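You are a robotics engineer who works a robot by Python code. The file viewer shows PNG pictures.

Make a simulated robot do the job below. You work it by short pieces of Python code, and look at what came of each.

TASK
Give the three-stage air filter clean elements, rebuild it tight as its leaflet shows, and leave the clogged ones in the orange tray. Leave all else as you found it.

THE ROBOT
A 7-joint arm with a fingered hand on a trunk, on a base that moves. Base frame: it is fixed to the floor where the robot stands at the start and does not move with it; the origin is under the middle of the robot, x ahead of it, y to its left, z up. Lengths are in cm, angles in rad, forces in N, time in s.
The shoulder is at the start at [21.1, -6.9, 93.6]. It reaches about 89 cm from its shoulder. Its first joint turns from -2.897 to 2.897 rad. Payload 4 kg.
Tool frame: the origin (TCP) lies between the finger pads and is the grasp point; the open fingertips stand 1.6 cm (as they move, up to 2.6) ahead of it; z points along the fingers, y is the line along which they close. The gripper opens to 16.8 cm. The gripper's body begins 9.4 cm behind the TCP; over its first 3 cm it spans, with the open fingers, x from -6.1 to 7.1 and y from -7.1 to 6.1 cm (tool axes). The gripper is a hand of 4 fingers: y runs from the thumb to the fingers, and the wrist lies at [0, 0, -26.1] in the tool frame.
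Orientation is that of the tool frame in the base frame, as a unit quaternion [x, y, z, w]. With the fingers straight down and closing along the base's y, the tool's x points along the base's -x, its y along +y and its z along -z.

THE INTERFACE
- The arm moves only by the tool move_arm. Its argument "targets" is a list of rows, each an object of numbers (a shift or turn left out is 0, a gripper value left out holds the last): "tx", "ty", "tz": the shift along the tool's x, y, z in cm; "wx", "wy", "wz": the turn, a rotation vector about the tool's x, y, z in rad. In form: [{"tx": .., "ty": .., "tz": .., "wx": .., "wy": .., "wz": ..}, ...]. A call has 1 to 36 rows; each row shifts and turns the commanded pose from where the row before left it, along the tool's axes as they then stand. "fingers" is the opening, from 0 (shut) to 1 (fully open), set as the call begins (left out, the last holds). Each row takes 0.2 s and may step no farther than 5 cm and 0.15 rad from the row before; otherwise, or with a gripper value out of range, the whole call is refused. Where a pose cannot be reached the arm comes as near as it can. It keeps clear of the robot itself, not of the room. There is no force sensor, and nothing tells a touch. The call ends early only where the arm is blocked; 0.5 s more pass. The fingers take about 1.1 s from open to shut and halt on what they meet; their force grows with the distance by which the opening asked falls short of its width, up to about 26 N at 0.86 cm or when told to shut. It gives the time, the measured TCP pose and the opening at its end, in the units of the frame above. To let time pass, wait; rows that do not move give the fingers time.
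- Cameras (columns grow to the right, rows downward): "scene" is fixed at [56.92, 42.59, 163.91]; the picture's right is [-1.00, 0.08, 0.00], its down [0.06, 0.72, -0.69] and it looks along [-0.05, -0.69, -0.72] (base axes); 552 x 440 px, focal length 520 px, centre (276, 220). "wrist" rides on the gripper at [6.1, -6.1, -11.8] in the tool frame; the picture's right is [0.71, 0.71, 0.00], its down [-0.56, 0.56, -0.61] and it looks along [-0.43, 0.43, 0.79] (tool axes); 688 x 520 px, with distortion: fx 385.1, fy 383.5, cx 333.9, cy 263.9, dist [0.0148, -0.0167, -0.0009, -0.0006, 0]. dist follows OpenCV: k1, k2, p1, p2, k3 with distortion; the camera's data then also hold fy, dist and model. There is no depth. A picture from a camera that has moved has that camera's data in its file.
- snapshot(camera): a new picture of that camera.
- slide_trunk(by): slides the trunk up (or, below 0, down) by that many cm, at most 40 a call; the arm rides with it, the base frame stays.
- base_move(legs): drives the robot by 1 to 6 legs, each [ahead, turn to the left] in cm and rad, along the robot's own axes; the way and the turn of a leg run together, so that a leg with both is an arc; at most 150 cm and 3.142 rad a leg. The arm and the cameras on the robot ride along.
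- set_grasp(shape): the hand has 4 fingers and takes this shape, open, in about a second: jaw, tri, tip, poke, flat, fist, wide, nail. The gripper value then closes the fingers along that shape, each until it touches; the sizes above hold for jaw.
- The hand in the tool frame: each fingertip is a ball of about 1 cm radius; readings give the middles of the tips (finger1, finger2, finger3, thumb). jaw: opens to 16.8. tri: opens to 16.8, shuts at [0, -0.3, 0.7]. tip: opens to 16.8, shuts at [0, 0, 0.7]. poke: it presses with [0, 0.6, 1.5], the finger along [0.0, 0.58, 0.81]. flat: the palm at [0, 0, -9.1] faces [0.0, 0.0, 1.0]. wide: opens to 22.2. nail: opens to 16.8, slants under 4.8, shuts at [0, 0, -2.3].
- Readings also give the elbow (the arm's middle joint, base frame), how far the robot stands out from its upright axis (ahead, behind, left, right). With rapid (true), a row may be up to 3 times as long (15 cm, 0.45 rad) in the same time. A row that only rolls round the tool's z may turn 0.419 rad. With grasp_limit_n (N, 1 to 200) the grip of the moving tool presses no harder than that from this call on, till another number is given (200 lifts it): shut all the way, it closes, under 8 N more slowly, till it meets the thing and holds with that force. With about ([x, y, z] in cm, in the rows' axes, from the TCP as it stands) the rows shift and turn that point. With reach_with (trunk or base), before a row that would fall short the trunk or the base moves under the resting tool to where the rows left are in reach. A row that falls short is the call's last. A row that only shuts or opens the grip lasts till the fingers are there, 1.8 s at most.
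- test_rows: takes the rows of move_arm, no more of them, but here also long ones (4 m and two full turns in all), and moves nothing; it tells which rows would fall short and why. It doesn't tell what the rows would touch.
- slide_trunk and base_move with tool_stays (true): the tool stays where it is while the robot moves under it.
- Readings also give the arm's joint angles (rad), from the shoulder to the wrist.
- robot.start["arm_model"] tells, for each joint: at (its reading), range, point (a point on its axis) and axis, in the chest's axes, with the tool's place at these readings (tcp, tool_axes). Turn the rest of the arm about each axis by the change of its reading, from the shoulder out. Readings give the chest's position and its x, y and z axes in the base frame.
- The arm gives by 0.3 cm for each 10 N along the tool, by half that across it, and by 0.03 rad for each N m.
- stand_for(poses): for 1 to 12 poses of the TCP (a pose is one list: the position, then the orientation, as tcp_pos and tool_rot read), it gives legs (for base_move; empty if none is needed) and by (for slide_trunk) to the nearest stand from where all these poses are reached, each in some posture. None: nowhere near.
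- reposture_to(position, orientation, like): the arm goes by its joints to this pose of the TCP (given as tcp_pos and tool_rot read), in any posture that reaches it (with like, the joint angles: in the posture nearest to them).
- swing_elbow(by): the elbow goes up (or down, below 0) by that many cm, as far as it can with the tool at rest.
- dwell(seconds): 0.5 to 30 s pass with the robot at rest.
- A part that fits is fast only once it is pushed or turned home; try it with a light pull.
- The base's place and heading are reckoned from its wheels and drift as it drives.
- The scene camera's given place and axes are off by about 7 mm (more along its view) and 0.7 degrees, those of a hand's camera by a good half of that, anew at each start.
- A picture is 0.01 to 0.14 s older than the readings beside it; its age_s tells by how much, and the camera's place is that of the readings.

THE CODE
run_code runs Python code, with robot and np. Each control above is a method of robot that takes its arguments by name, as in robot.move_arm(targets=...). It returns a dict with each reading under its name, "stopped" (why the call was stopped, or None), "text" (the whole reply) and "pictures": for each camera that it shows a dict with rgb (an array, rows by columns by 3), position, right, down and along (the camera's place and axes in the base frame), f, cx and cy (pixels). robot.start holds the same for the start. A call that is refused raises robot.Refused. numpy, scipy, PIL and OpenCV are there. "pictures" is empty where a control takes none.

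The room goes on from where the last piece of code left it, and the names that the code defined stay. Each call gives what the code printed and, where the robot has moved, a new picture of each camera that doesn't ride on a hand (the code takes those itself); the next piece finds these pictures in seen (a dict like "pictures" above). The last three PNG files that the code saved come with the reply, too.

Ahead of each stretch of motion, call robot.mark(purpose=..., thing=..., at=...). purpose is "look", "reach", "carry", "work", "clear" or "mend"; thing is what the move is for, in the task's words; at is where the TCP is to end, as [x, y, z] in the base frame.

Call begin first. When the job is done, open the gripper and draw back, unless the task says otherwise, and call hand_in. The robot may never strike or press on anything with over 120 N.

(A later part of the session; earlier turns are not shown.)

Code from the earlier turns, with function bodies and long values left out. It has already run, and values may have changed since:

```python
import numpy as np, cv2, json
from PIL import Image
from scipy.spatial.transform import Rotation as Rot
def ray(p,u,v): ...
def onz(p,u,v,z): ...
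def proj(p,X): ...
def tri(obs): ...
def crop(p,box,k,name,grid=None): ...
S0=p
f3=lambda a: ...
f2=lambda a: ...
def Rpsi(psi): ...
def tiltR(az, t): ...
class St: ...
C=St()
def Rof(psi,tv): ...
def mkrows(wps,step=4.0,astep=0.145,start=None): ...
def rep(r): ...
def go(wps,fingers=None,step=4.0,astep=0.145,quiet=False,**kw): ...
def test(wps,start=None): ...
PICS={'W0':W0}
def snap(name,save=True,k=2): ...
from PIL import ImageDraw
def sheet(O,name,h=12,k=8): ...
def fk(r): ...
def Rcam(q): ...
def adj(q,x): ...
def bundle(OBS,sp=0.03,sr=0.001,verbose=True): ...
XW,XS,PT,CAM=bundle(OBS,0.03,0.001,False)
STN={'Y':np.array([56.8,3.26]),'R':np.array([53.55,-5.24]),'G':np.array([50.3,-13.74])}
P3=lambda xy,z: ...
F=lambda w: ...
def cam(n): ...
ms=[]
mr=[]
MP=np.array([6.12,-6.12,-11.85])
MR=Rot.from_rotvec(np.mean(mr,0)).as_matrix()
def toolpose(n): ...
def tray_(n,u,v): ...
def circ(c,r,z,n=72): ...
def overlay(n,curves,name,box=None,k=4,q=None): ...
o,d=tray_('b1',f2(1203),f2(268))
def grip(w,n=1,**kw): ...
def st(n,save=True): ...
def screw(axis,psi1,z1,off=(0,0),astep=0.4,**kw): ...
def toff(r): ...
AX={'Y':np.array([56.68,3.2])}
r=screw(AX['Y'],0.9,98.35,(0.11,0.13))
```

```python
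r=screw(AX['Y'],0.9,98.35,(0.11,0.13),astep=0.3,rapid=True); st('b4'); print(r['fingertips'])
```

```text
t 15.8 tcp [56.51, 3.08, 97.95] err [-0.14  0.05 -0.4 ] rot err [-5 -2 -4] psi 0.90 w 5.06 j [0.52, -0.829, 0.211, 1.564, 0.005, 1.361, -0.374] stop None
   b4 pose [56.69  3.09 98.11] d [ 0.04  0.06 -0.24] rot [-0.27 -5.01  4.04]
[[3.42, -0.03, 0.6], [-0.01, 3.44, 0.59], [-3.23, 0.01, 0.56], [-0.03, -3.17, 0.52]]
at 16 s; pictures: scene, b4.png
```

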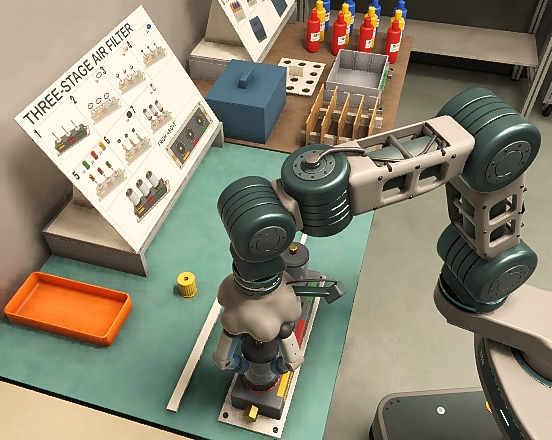

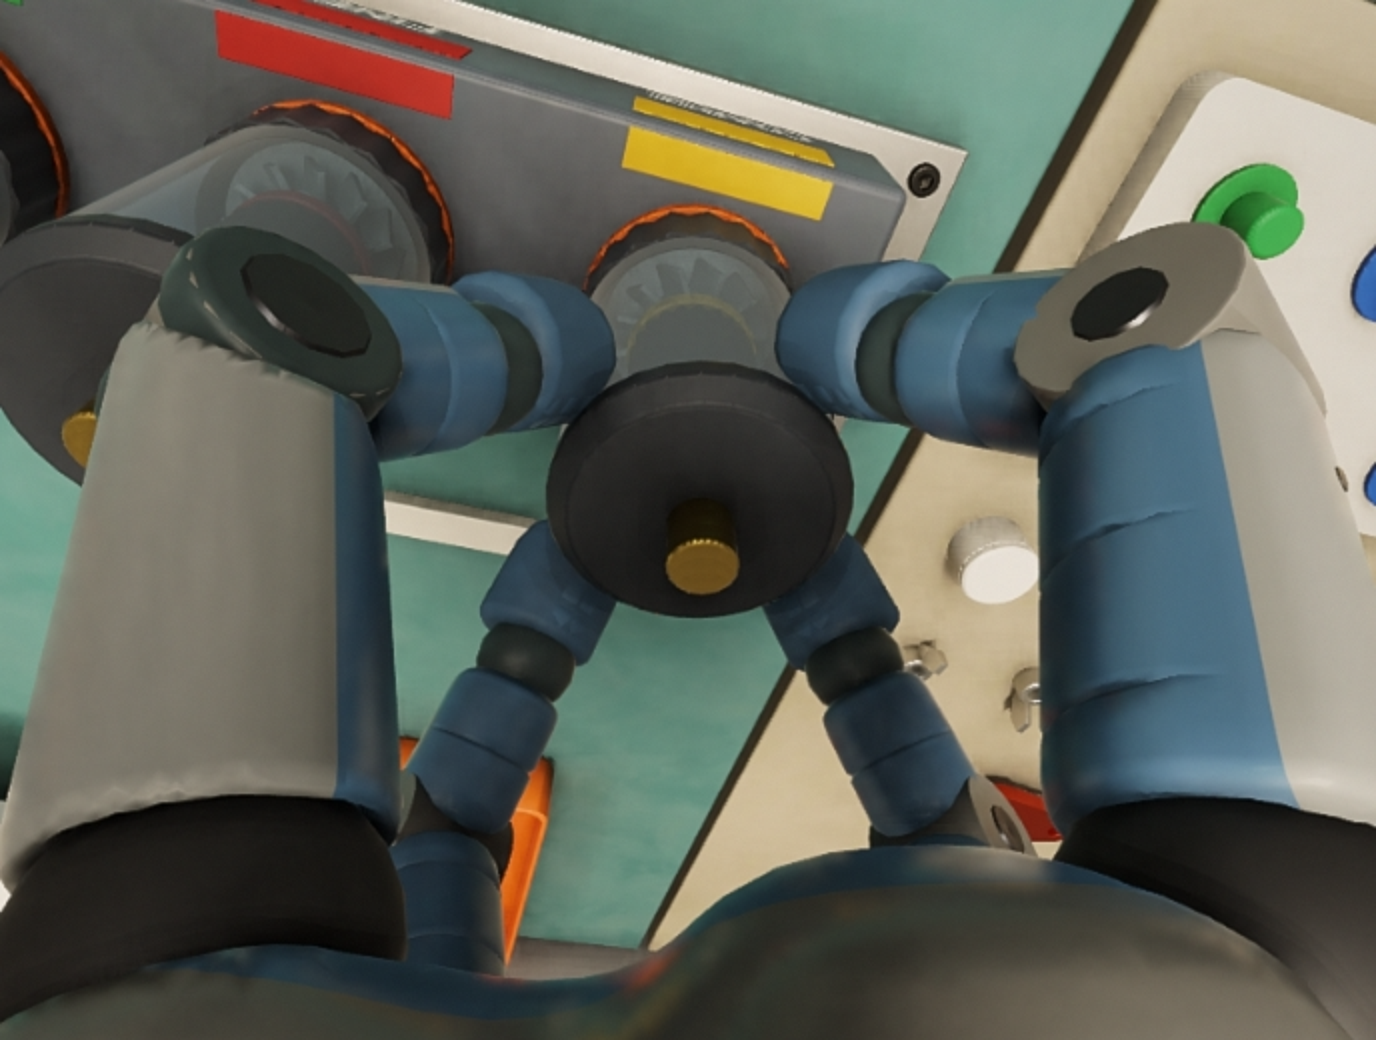

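```python
r=screw(AX['Y'],-1.6,98.45,(0.11,0.13),astep=0.3,rapid=True); st('b5'); print(r['fingertips']); print(r['text'])
```

```text
t 18.1 tcp [56.77, 3.31, 98.15] err [-0.04 -0.   -0.3 ] rot err [-4  1 -5] psi -1.60 w 5.06 j [0.654, -1.002, 0.295, 1.447, 0.002, 1.401, -2.829] stop None
   b5 pose [56.75  3.41 98.21] d [-0.05  0.1  -0.24] rot [0.28 2.42 5.18]
[[3.42, -0.03, 0.6], [-0.01, 3.44, 0.59], [-3.23, 0.01, 0.56], [-0.03, -3.2, 0.57]]
clock: 18.1
tcp_pos: [56.77, 3.31, 98.15]
tool_rot: [0.719, -0.695, -0.001, 0.002]
grip_width: 5.06
shape: jaw
fingertips: [[3.42, -0.03, 0.6], [-0.01, 3.44, 0.59], [-3.23, 0.01, 0.56], [-0.03, -3.2, 0.57]]
joint angles: [0.654, -1.002, 0.295, 1.447, 0.002, 1.401, -2.829]
elbow: [29.65, -6.57, 125.4]
joints allow a turn about the tool's z of: [6.109, -0.175]
trunk travel left (down, up): [-50.0, 9.0]
robot x, y, heading: [-0.39, -0.29, -0.0]
stands out: [65.4, 25.5, 26.7, 26.7]
chest position: [0.19, -0.02, 101.53]
chest axes: [[1.0, -0.0001, -0.0012], [0.0001, 1.0, -0.0001], [0.0012, 0.0001, 1.0]]
at 18 s; pictures: scene, b5.png
```

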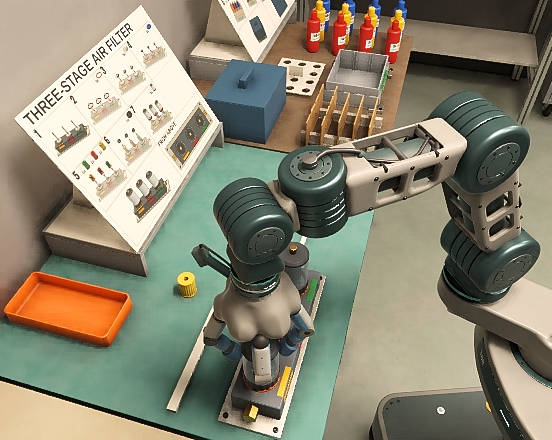

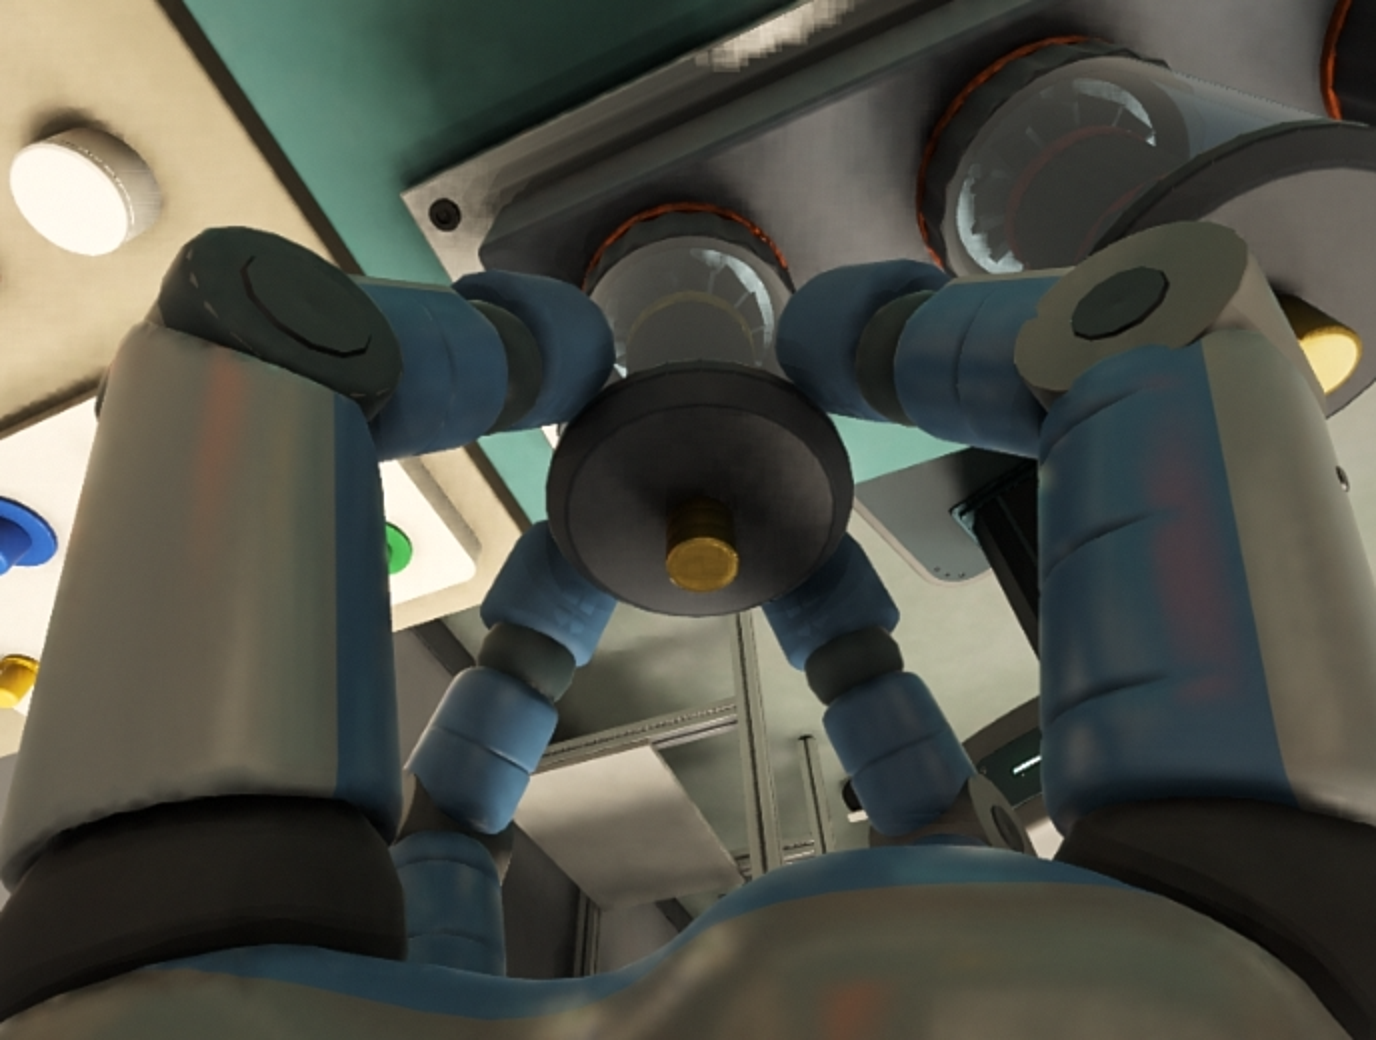

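```python
def rewind(axis,psi1,z,w):
    rows,end=mkrows([(P3(axis,z),None),(P3(axis,z),psi1)],4,0.41)
    rows=[dict(tx=0.0)]+[({'wz':x['wz']} if abs(x['wz'])>1e-6 else x) for x in rows]
    r=robot.move_arm(targets=rows,fingers=float(F(w))); C.p,C.psi,C.tv=end; C.last=r; rep(r)
    if r['stopped']: raise RuntimeError(r['text'])
    return r
rewind(AX['Y'],4.25,98.4,6.3); st('b6',False)
r=grip(0); off=toff(r); print(off)
r=screw(AX['Y'],1.3,98.85,off,astep=0.3,rapid=True); st('b7')
```

```text
t 23.2 tcp [56.49, 3.38, 98.29] err [-0.19  0.18 -0.11] rot err [-4  0  0] psi 4.25 w 6.43 j [0.127, -0.291, 0.091, 1.71, 0.01, 1.344, 2.833] stop None
   b6 pose [56.7   3.35 98.5 ] d [0.02 0.15 0.1 ] rot [-2.59  2.45  1.43]
t 24.3 tcp [56.45, 3.38, 98.27] err [-0.23  0.18 -0.13] rot err [-4  0 -3] psi 4.25 w 5.17 j [0.127, -0.293, 0.091, 1.712, 0.01, 1.344, 2.831] stop None
  tips [[3.45, -0.1, 0.66], [0.07, 3.28, 0.55], [-3.17, 0.04, 0.61], [-0.01, -3.49, 0.54]]
[ 0.14 -0.11]
t 26.8 tcp [56.78, 3.13, 98.32] err [-0.04  0.04 -0.53] rot err [-5  4 -7] psi 1.30 w 5.2 j [0.475, -0.764, 0.194, 1.574, -0.005, 1.367, 0.017] stop None
   b7 pose [56.83  3.09 98.51] d [ 0.01 -0.01 -0.34] rot [ 2.12 -2.81  8.3 ]
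at 27 s; pictures: scene, b7.png
```

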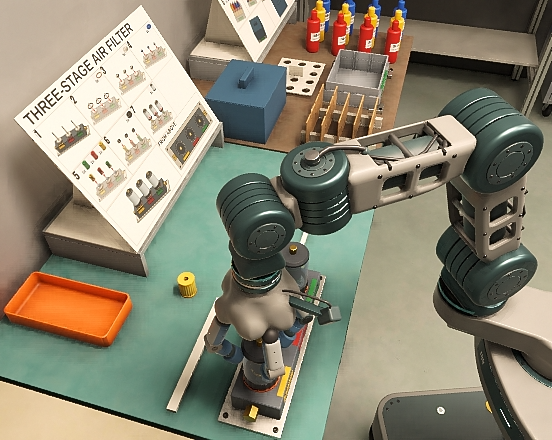

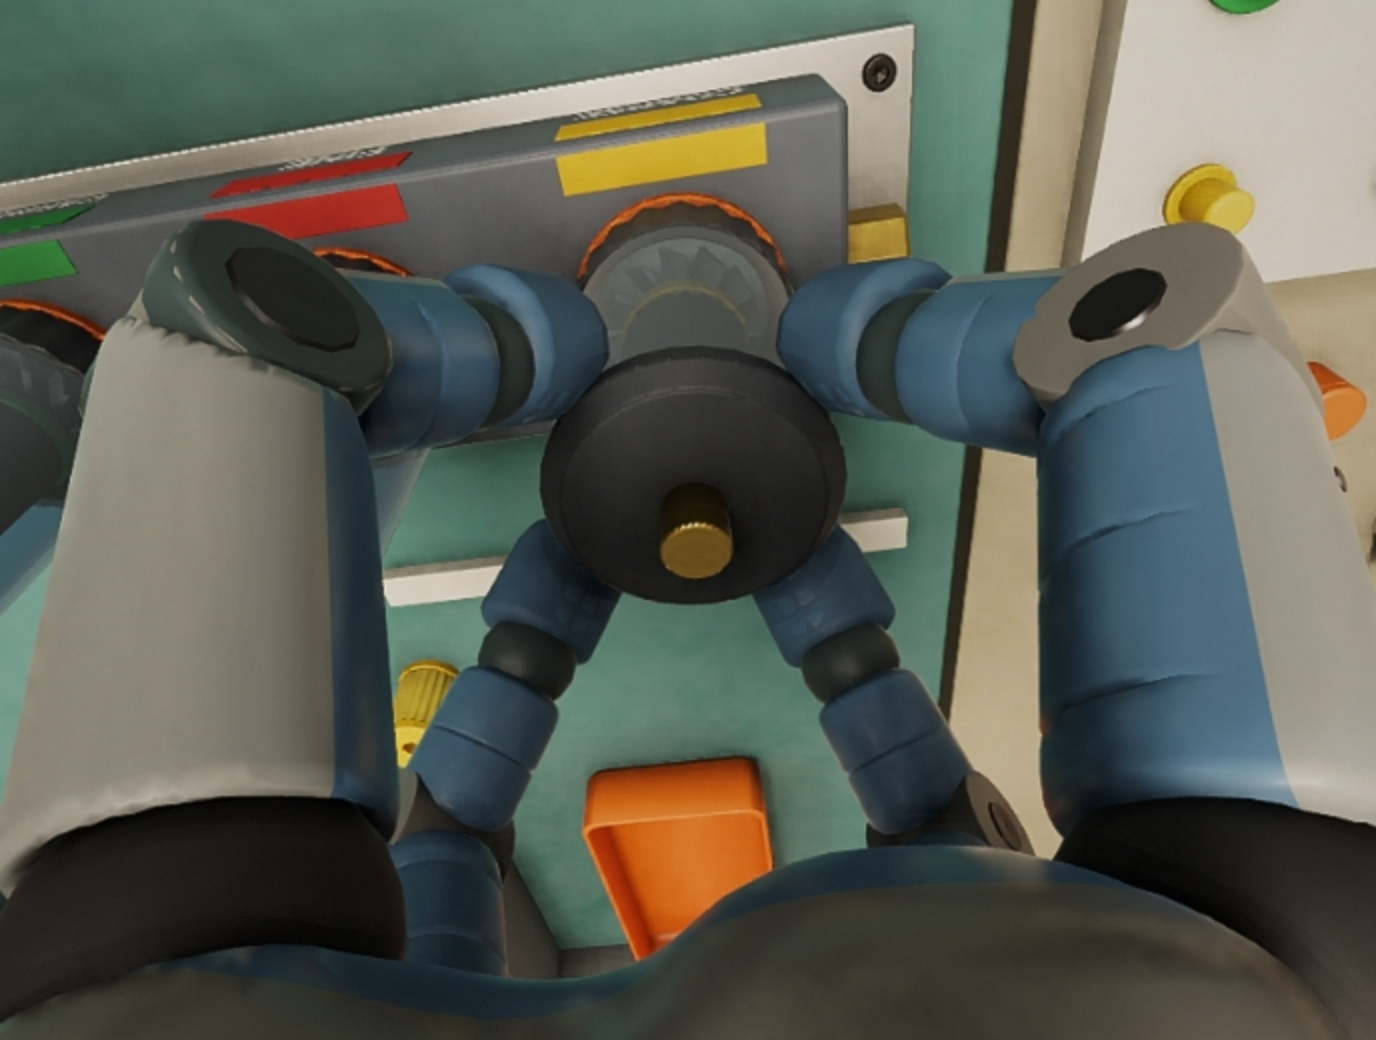

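```python
S1=robot.snapshot(camera='scene')['pictures']['scene']
a=Image.fromarray(S0['rgb']).crop((230,320,295,405)).resize((780,1020),Image.BICUBIC); b=Image.fromarray(S1['rgb']).crop((230,320,295,405)).resize((780,1020),Image.BICUBIC)
im=Image.new('RGB',(1560,1020)); im.paste(a,(0,0)); im.paste(b,(780,0)); im.save('cmp.png')
im=Image.new('RGB',(1680,1440))
for i,n in enumerate(['b2','b3','b4','b5','b6','b7']):
    t=(255*(PICS[n]['rgb'][90:270,280:420]/255.)**0.6).astype(np.uint8)
    im.paste(Image.fromarray(t).resize((560,720),Image.BICUBIC),(i%3*560,i//3*720))
im.save('cmp2.png')
```

```text
at 27 s; pictures: cmp.png, cmp2.png
```

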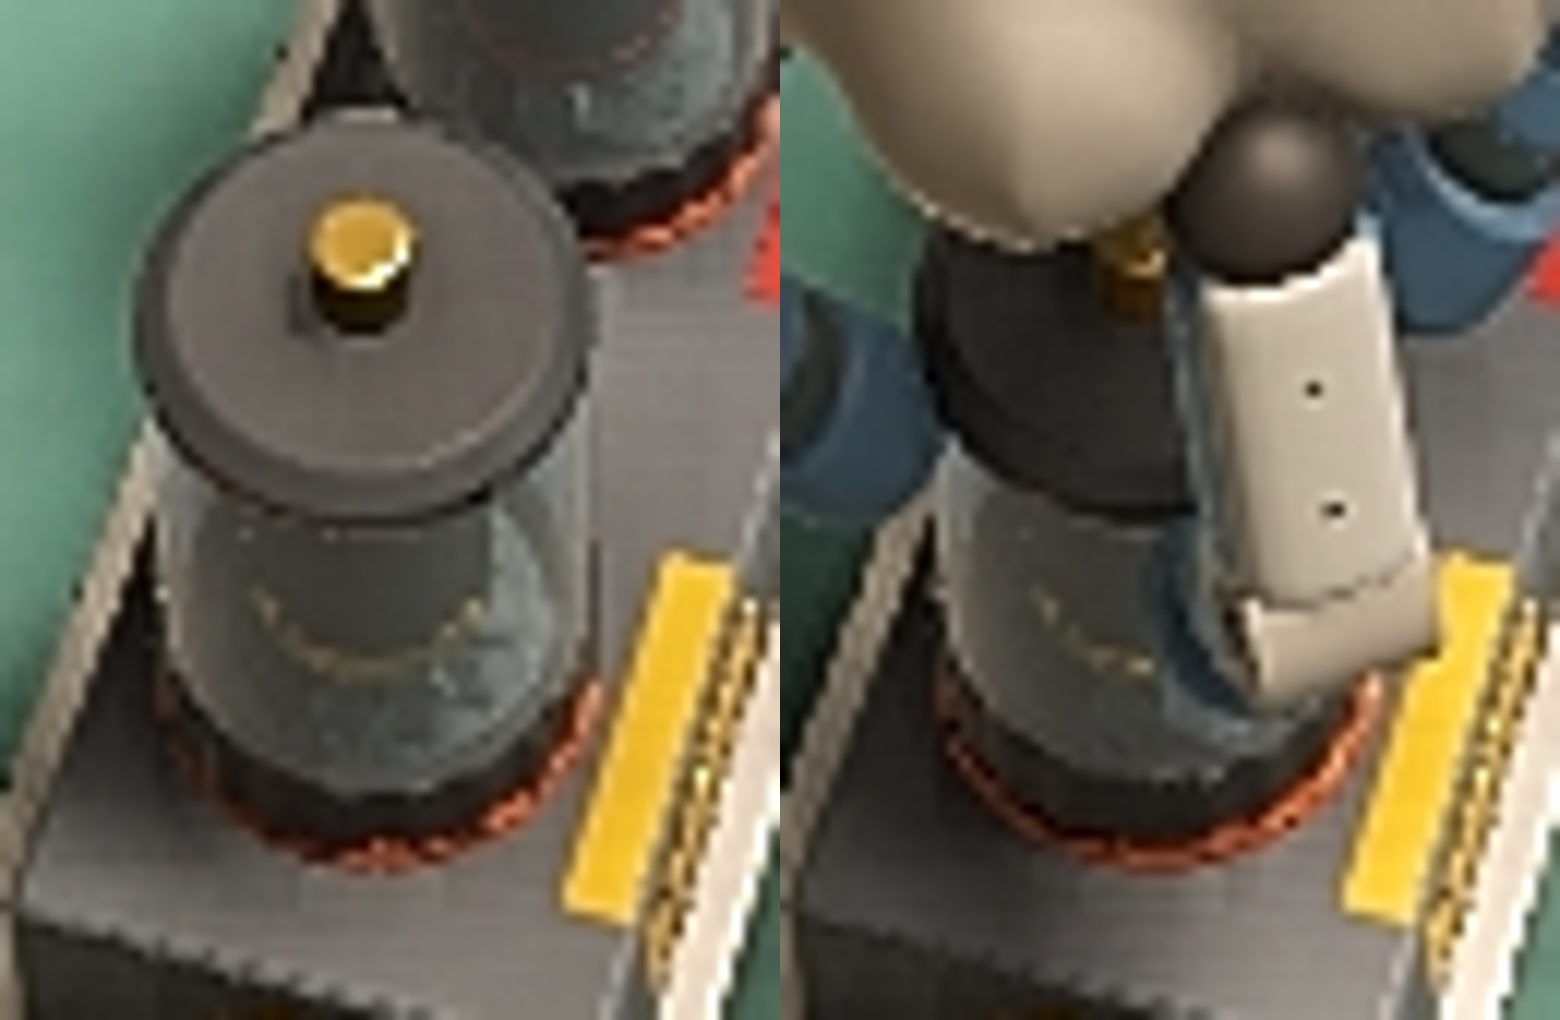

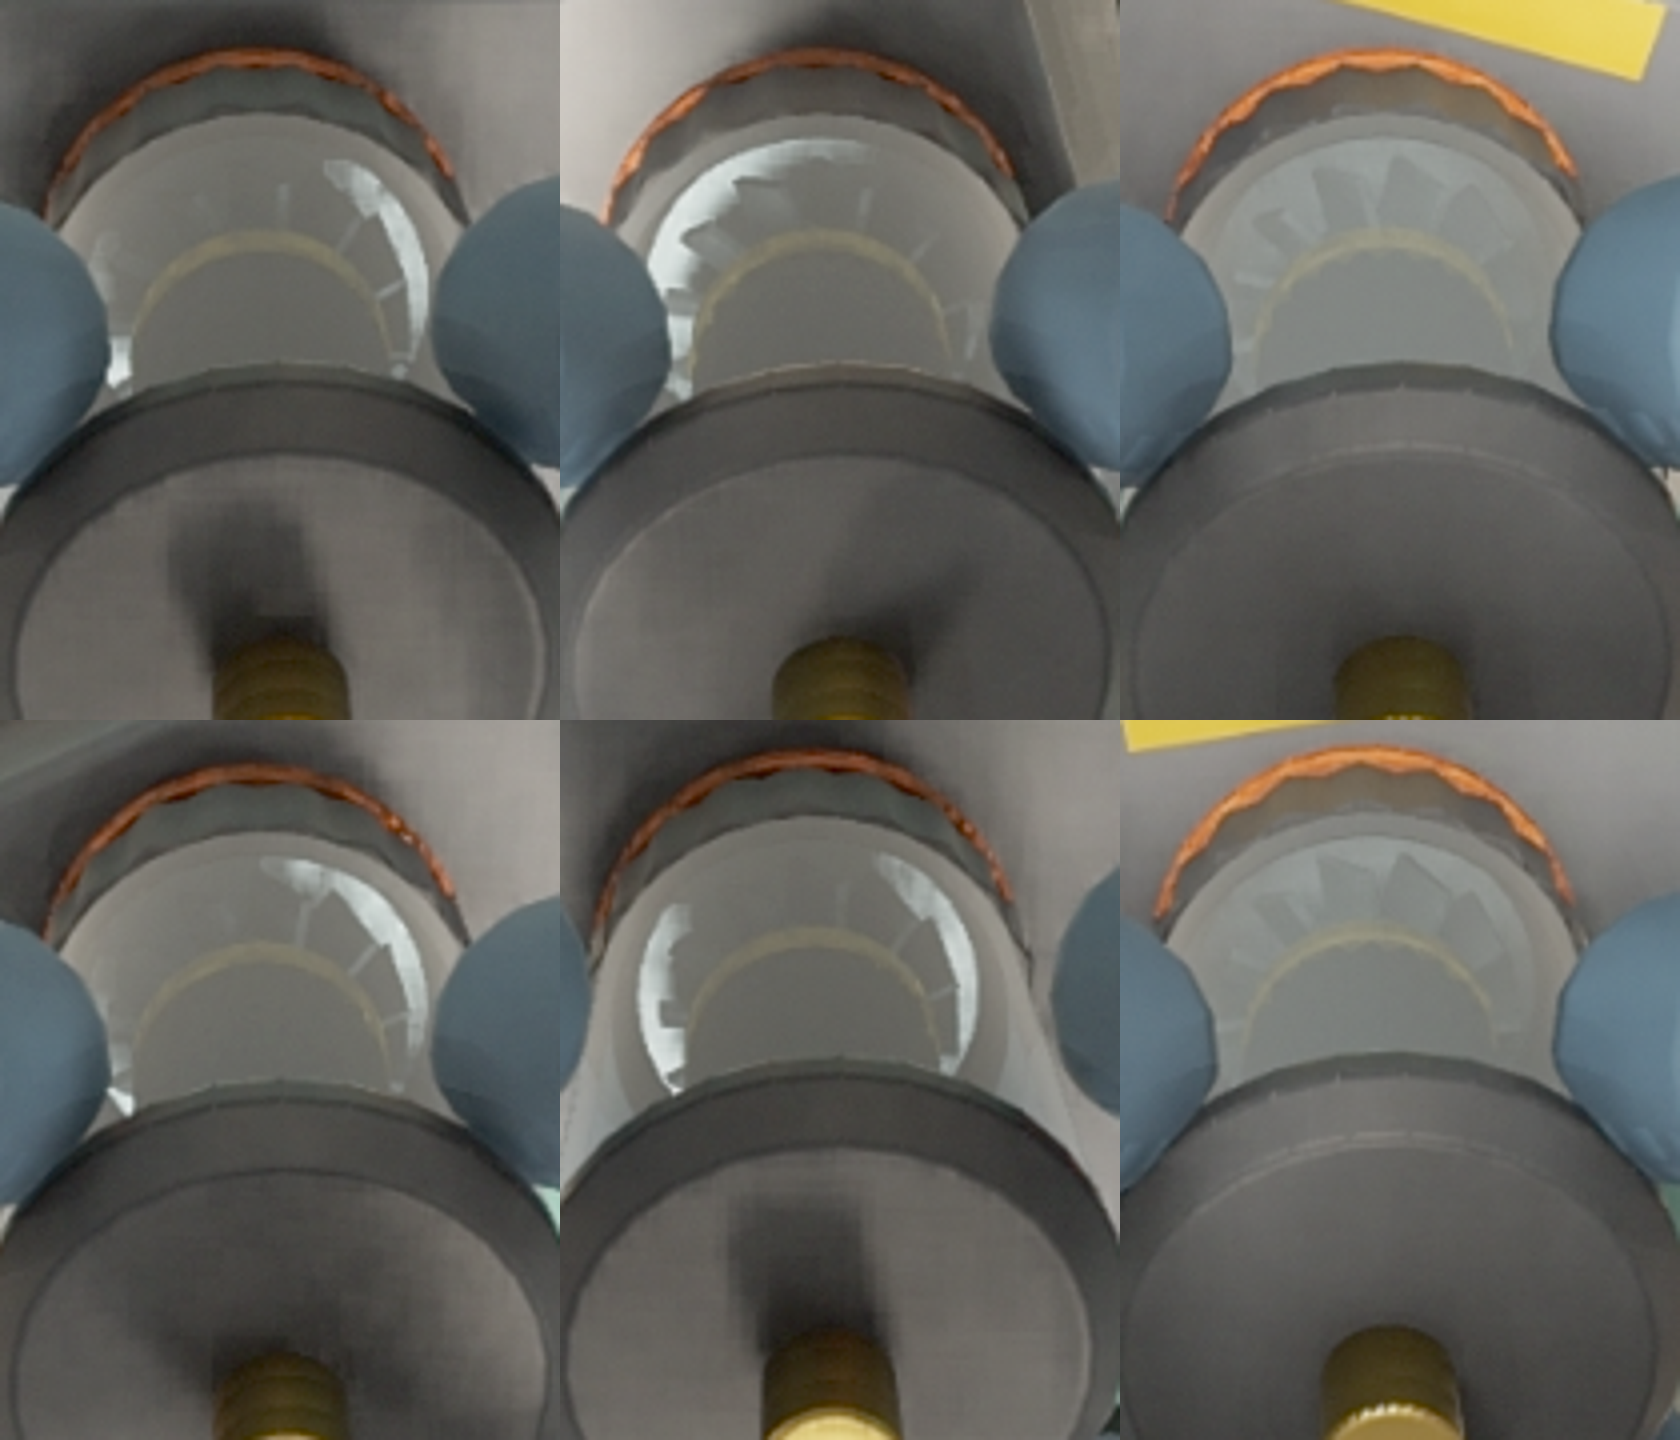

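```python
r=screw(AX['Y'],-1.6,98.9,off,astep=0.3,rapid=True); st('b8')
```

```text
t 29.3 tcp [56.53, 3.52, 98.48] err [-0.04  0.18 -0.42] rot err [-9  6 -2] psi -1.60 w 5.14 j [0.688, -1.049, 0.314, 1.412, 0.014, 1.422, -2.826] stop None
   b8 pose [56.71  3.45 98.65] d [ 0.14  0.11 -0.25] rot [-3.29  6.99  1.91]
at 29 s; pictures: scene, b8.png
```

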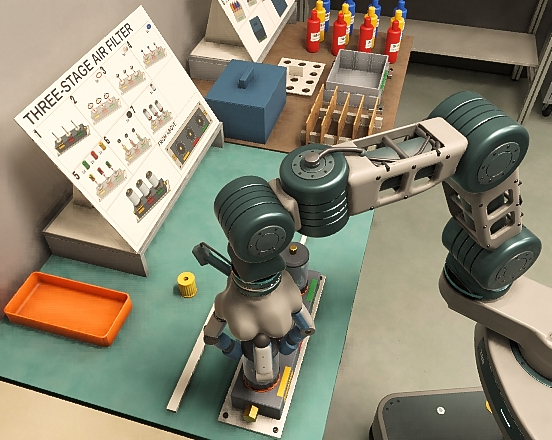

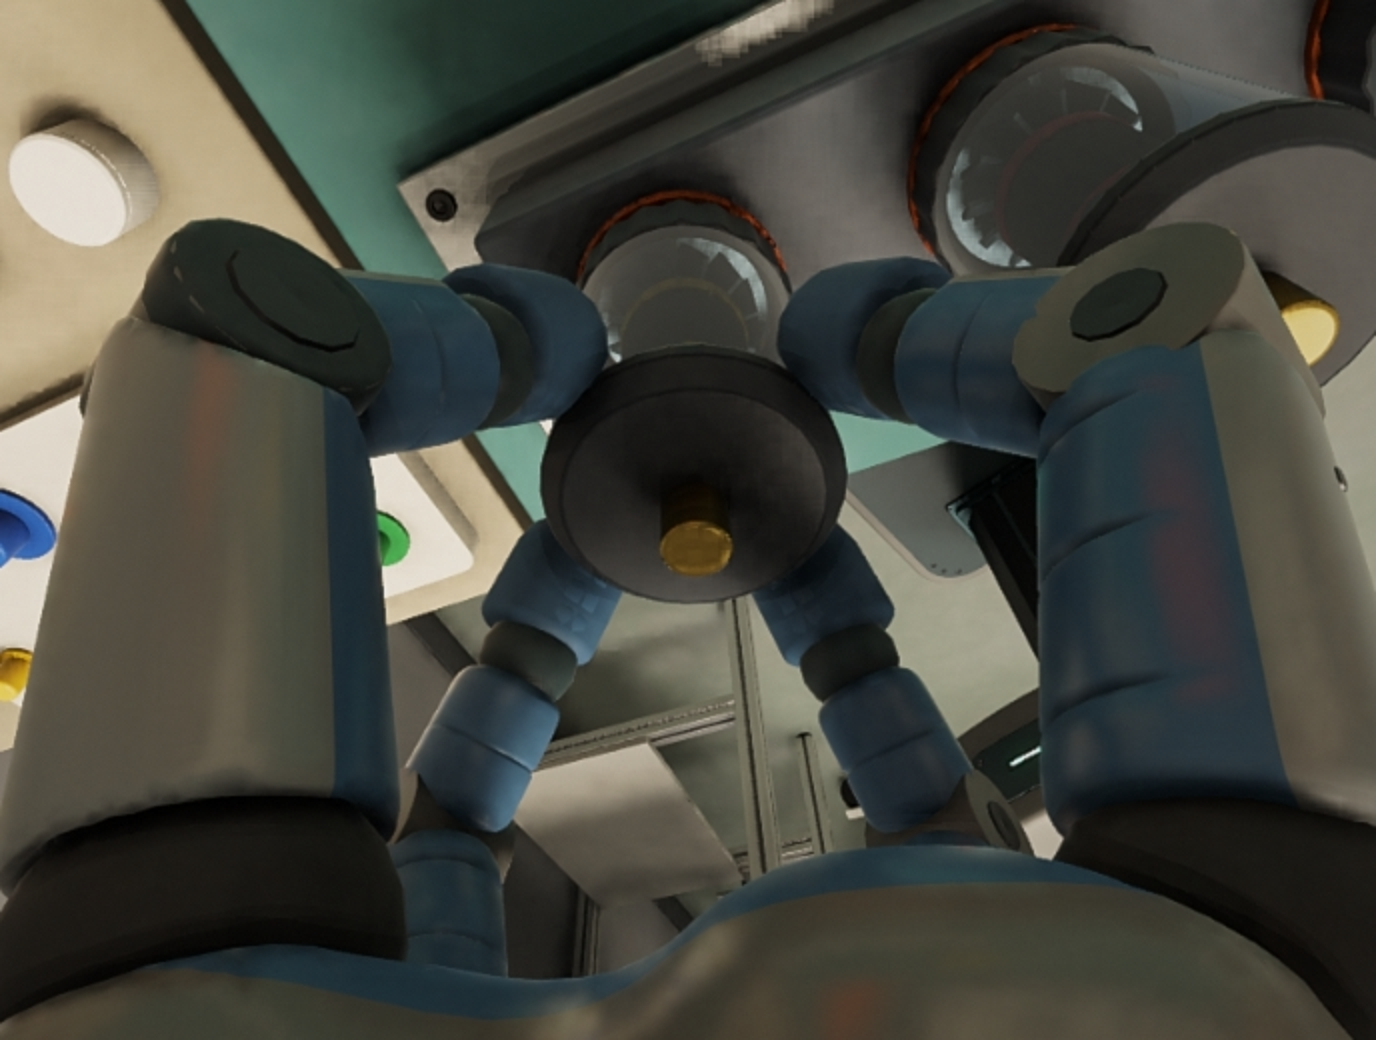

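```python
AX['Y']=np.array([56.74,3.17])
rewind(AX['Y'],4.25,98.6,6.3)
r=grip(0); off=toff(r); print(off); z0=r['tcp_pos'][2]; st('b9',False)
for ps,z in ((2.9,99.05),(1.4,99.1),(-0.1,99.15),(-1.6,99.2)):
    r=screw(AX['Y'],ps,z,off,astep=0.3,rapid=True); P=st('b10')
    if (r['tcp_pos'][2]-z+P[2]-z)/2>-0.17: print('free'); break
```

```text
t 33.8 tcp [56.61, 3.23, 98.54] err [-0.13  0.06 -0.06] rot err [-1 -2  6] psi 4.25 w 6.21 j [0.155, -0.328, 0.094, 1.695, 0.007, 1.356, 2.85] stop None
t 34.9 tcp [56.54, 3.29, 98.41] err [-0.2   0.12 -0.19] rot err [-6  1 -3] psi 4.25 w 5.05 j [0.155, -0.332, 0.098, 1.695, 0.014, 1.354, 2.84] stop None
  tips [[3.32, 0.02, 0.66], [0.06, 3.34, 0.64], [-3.28, 0.07, 0.6], [-0.03, -3.31, 0.63]]
[0.02 0.01]
   b9 pose [56.71  3.28 98.56] d [-0.03  0.11 -0.04] rot [-2.77  3.36  2.32]
t 36.5 tcp [56.5, 3.23, 98.94] err [-0.22  0.05 -0.11] rot err [0 2 1] psi 2.90 w 5.02 j [0.328, -0.572, 0.134, 1.63, 0.0, 1.374, 1.576] stop None
   b10 pose [56.66  3.28 99.08] d [-0.06  0.1   0.03] rot [ 1.24 -1.13 -1.38]
free
at 37 s; pictures: scene, b10.png
```

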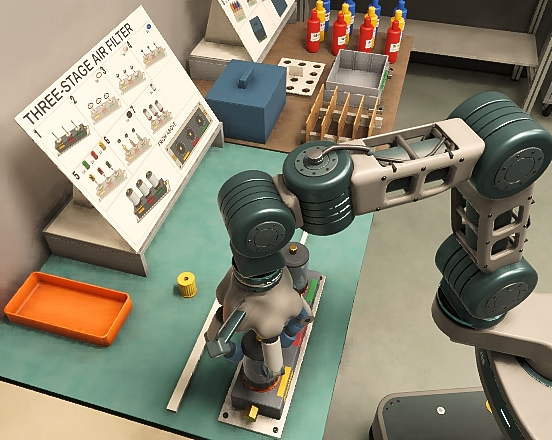

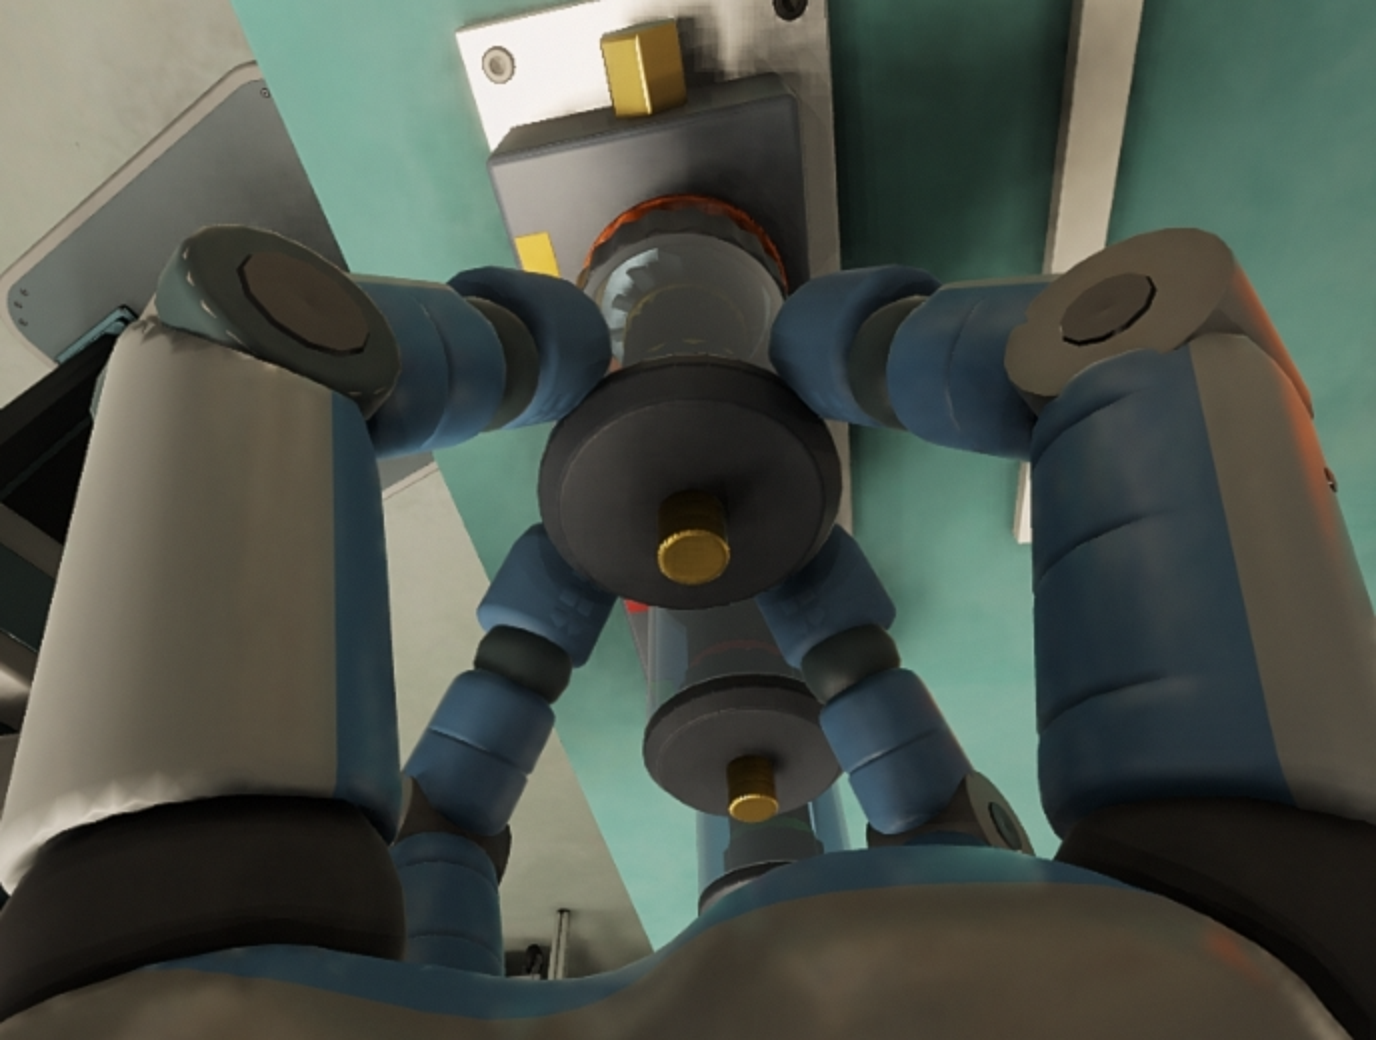

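```python
U=np.array([0.357,0.934]);N=np.array([0.934,-0.357])
un=lambda u,n:U*u+N*n
for k in STN: print(k,STN[k]@U,STN[k]@N)
for k in ('eY','eR','r1','r2'): print(k,PT[k][:2]@U,PT[k][:2]@N)
Sc=adj(S0,XS)
for n,(u,v) in dict(ls1=(440,828),ls2=(670,442),s2a=(950,602),s2b=(908,733)).items():
    X=onz(Sc,f3(u),f3(v),85.0 if n[0]=='l' else 85.8); print(n,X,X[:2]@U,X[:2]@N)
PARK={'Y':un(-7,70.5),'R':un(-11.5,62),'G':un(-1.8,62.3)}
print(PARK)
print(test([(P3(AX['Y'],109),None),(P3(un(17,62),108),3.4),(P3(PARK['Y'],99),4.4),(P3(PARK['Y'],92.9),4.4)]))
robot.mark(purpose='carry',thing='bowl of the coarse (yellow) stage',at=list(P3(PARK['Y'],92.9)))
r=go([(P3(AX['Y'],101),None,None,1.2),(P3(AX['Y'],109),None,None,2.5)]); st('c1')
```

```text
Y 23.32244 51.88738
R 14.223189999999997 51.88638
G 5.123939999999996 51.885380000000005
eY 8.481734558886997 71.0761581308785
eR -24.30956140329319 55.36013050113107
r1 8.692974112989518 65.316218395311
r2 8.651515095128117 63.72271751634609
ls1 [ 77.68 -21.91  85.  ] 7.269129238410869 80.37294461105397
ls2 [ 62.57 -61.3   85.  ] -34.91127488889507 80.32682255152702
s2a [ 42.21 -39.51  85.8 ] -21.835278991960607 53.53169019677636
s2b [ 46.75 -26.97  85.8 ] -8.497360946891112 53.28963714209535
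{'Y': array([ 63.35, -31.71]), 'R': array([ 53.8 , -32.88]), 'G': array([ 57.55, -23.92])}
every row is in reach
fingertips at the last pose, as now bent (base frame): [[64.1, -34.7, 92.2], [60.0, -32.6, 92.2], [62.1, -28.4, 92.2], [66.3, -30.6, 92.2]]
t 38.1 tcp [56.56, 3.27, 109.04] err [-0.18  0.1   0.04] rot err [4 2 5] psi 2.90 w 5.03 j [0.253, -0.466, 0.152, 1.255, 0.007, 1.731, 1.541] stop None
   c1 pose [ 56.57   3.32 109.26] d [-0.17  0.15  0.26] rot [ 1.72 -2.65 -4.08]
at 38 s; pictures: scene, c1.png
```

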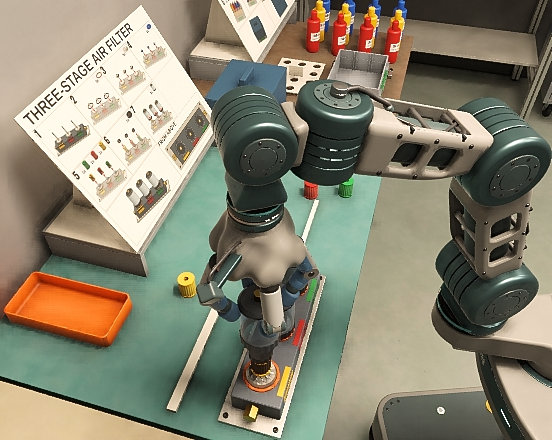

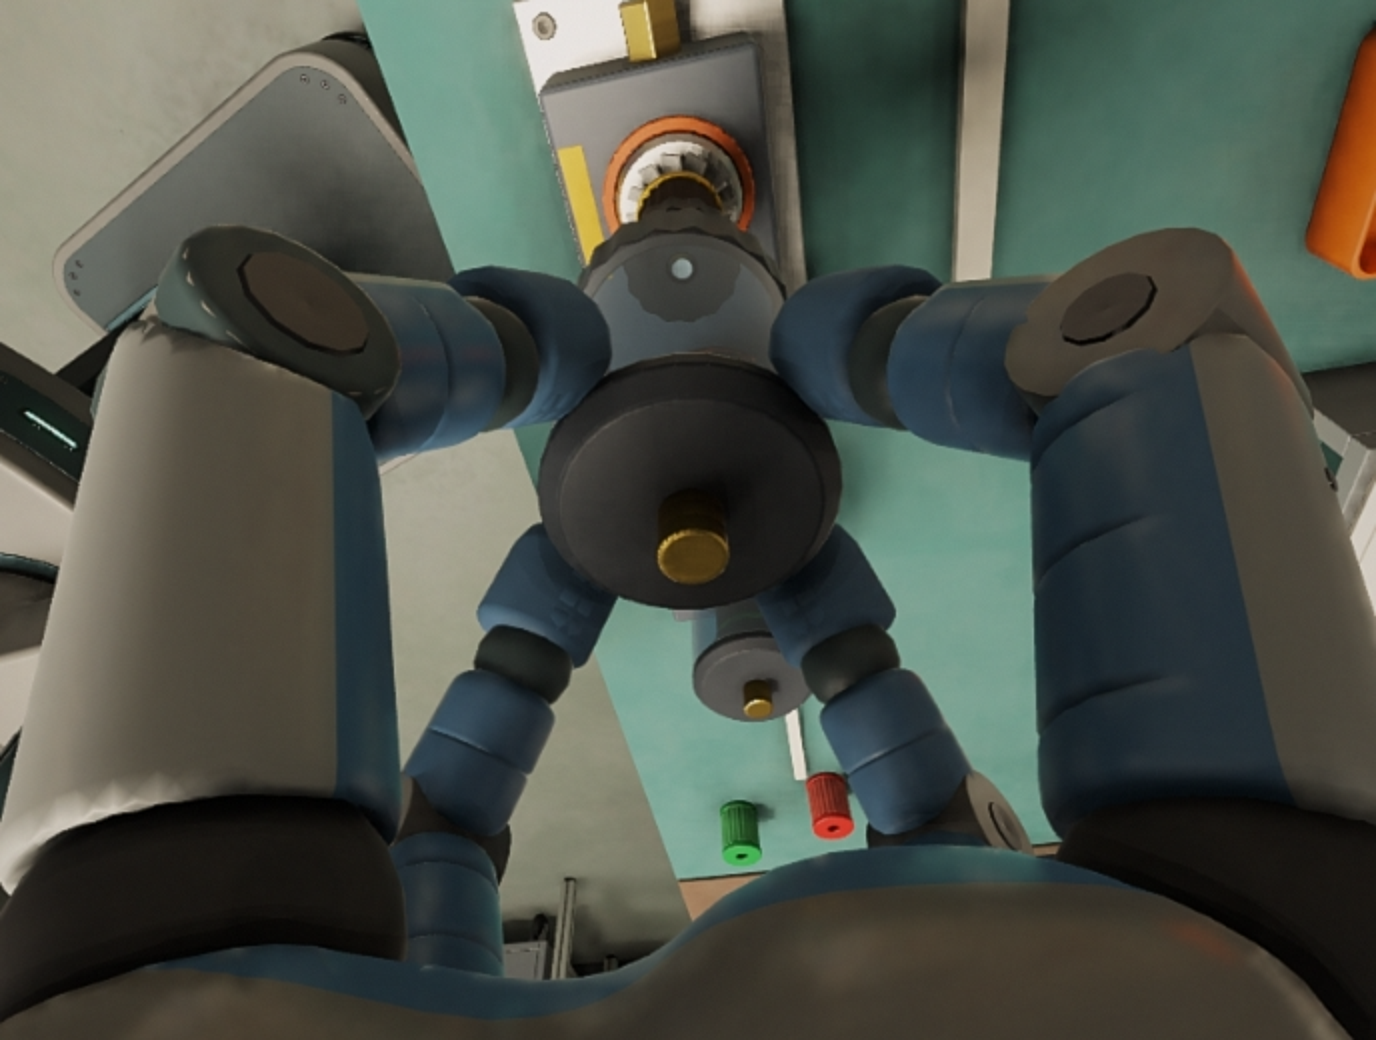

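```python
r=go([(P3(un(17,61),108),3.3),(P3(un(3,67),103),3.9)]); st('c2')
r=go([(P3(PARK['Y'],96),4.4),(P3(PARK['Y'],93.6),4.4,None,1.5),(P3(PARK['Y'],92.7),4.4,None,0.5)]); st('c3')
```

```text
t 40.2 tcp [63.58, -20.97, 102.95] err [-0.07  0.15 -0.05] rot err [ 2 -5  1] psi 3.90 w 5.03 j [0.41, -0.086, 0.553, 0.895, 0.033, 1.698, 1.974] stop None
   c2 pose [ 63.62 -21.   103.07] d [-0.03  0.12  0.07] rot [6.83 4.78 0.26]
t 42.3 tcp [63.22, -31.51, 92.8] err [-0.13  0.2   0.1 ] rot err [0 0 1] psi 4.40 w 5.04 j [0.485, 0.03, 0.709, 0.998, -0.01, 1.435, 2.327] stop None
   c3 pose [ 63.04 -31.69  93.13] d [-0.31  0.02  0.43] rot [ 1.05 -1.13  1.94]
at 42 s; pictures: scene, c2.png, c3.png
```

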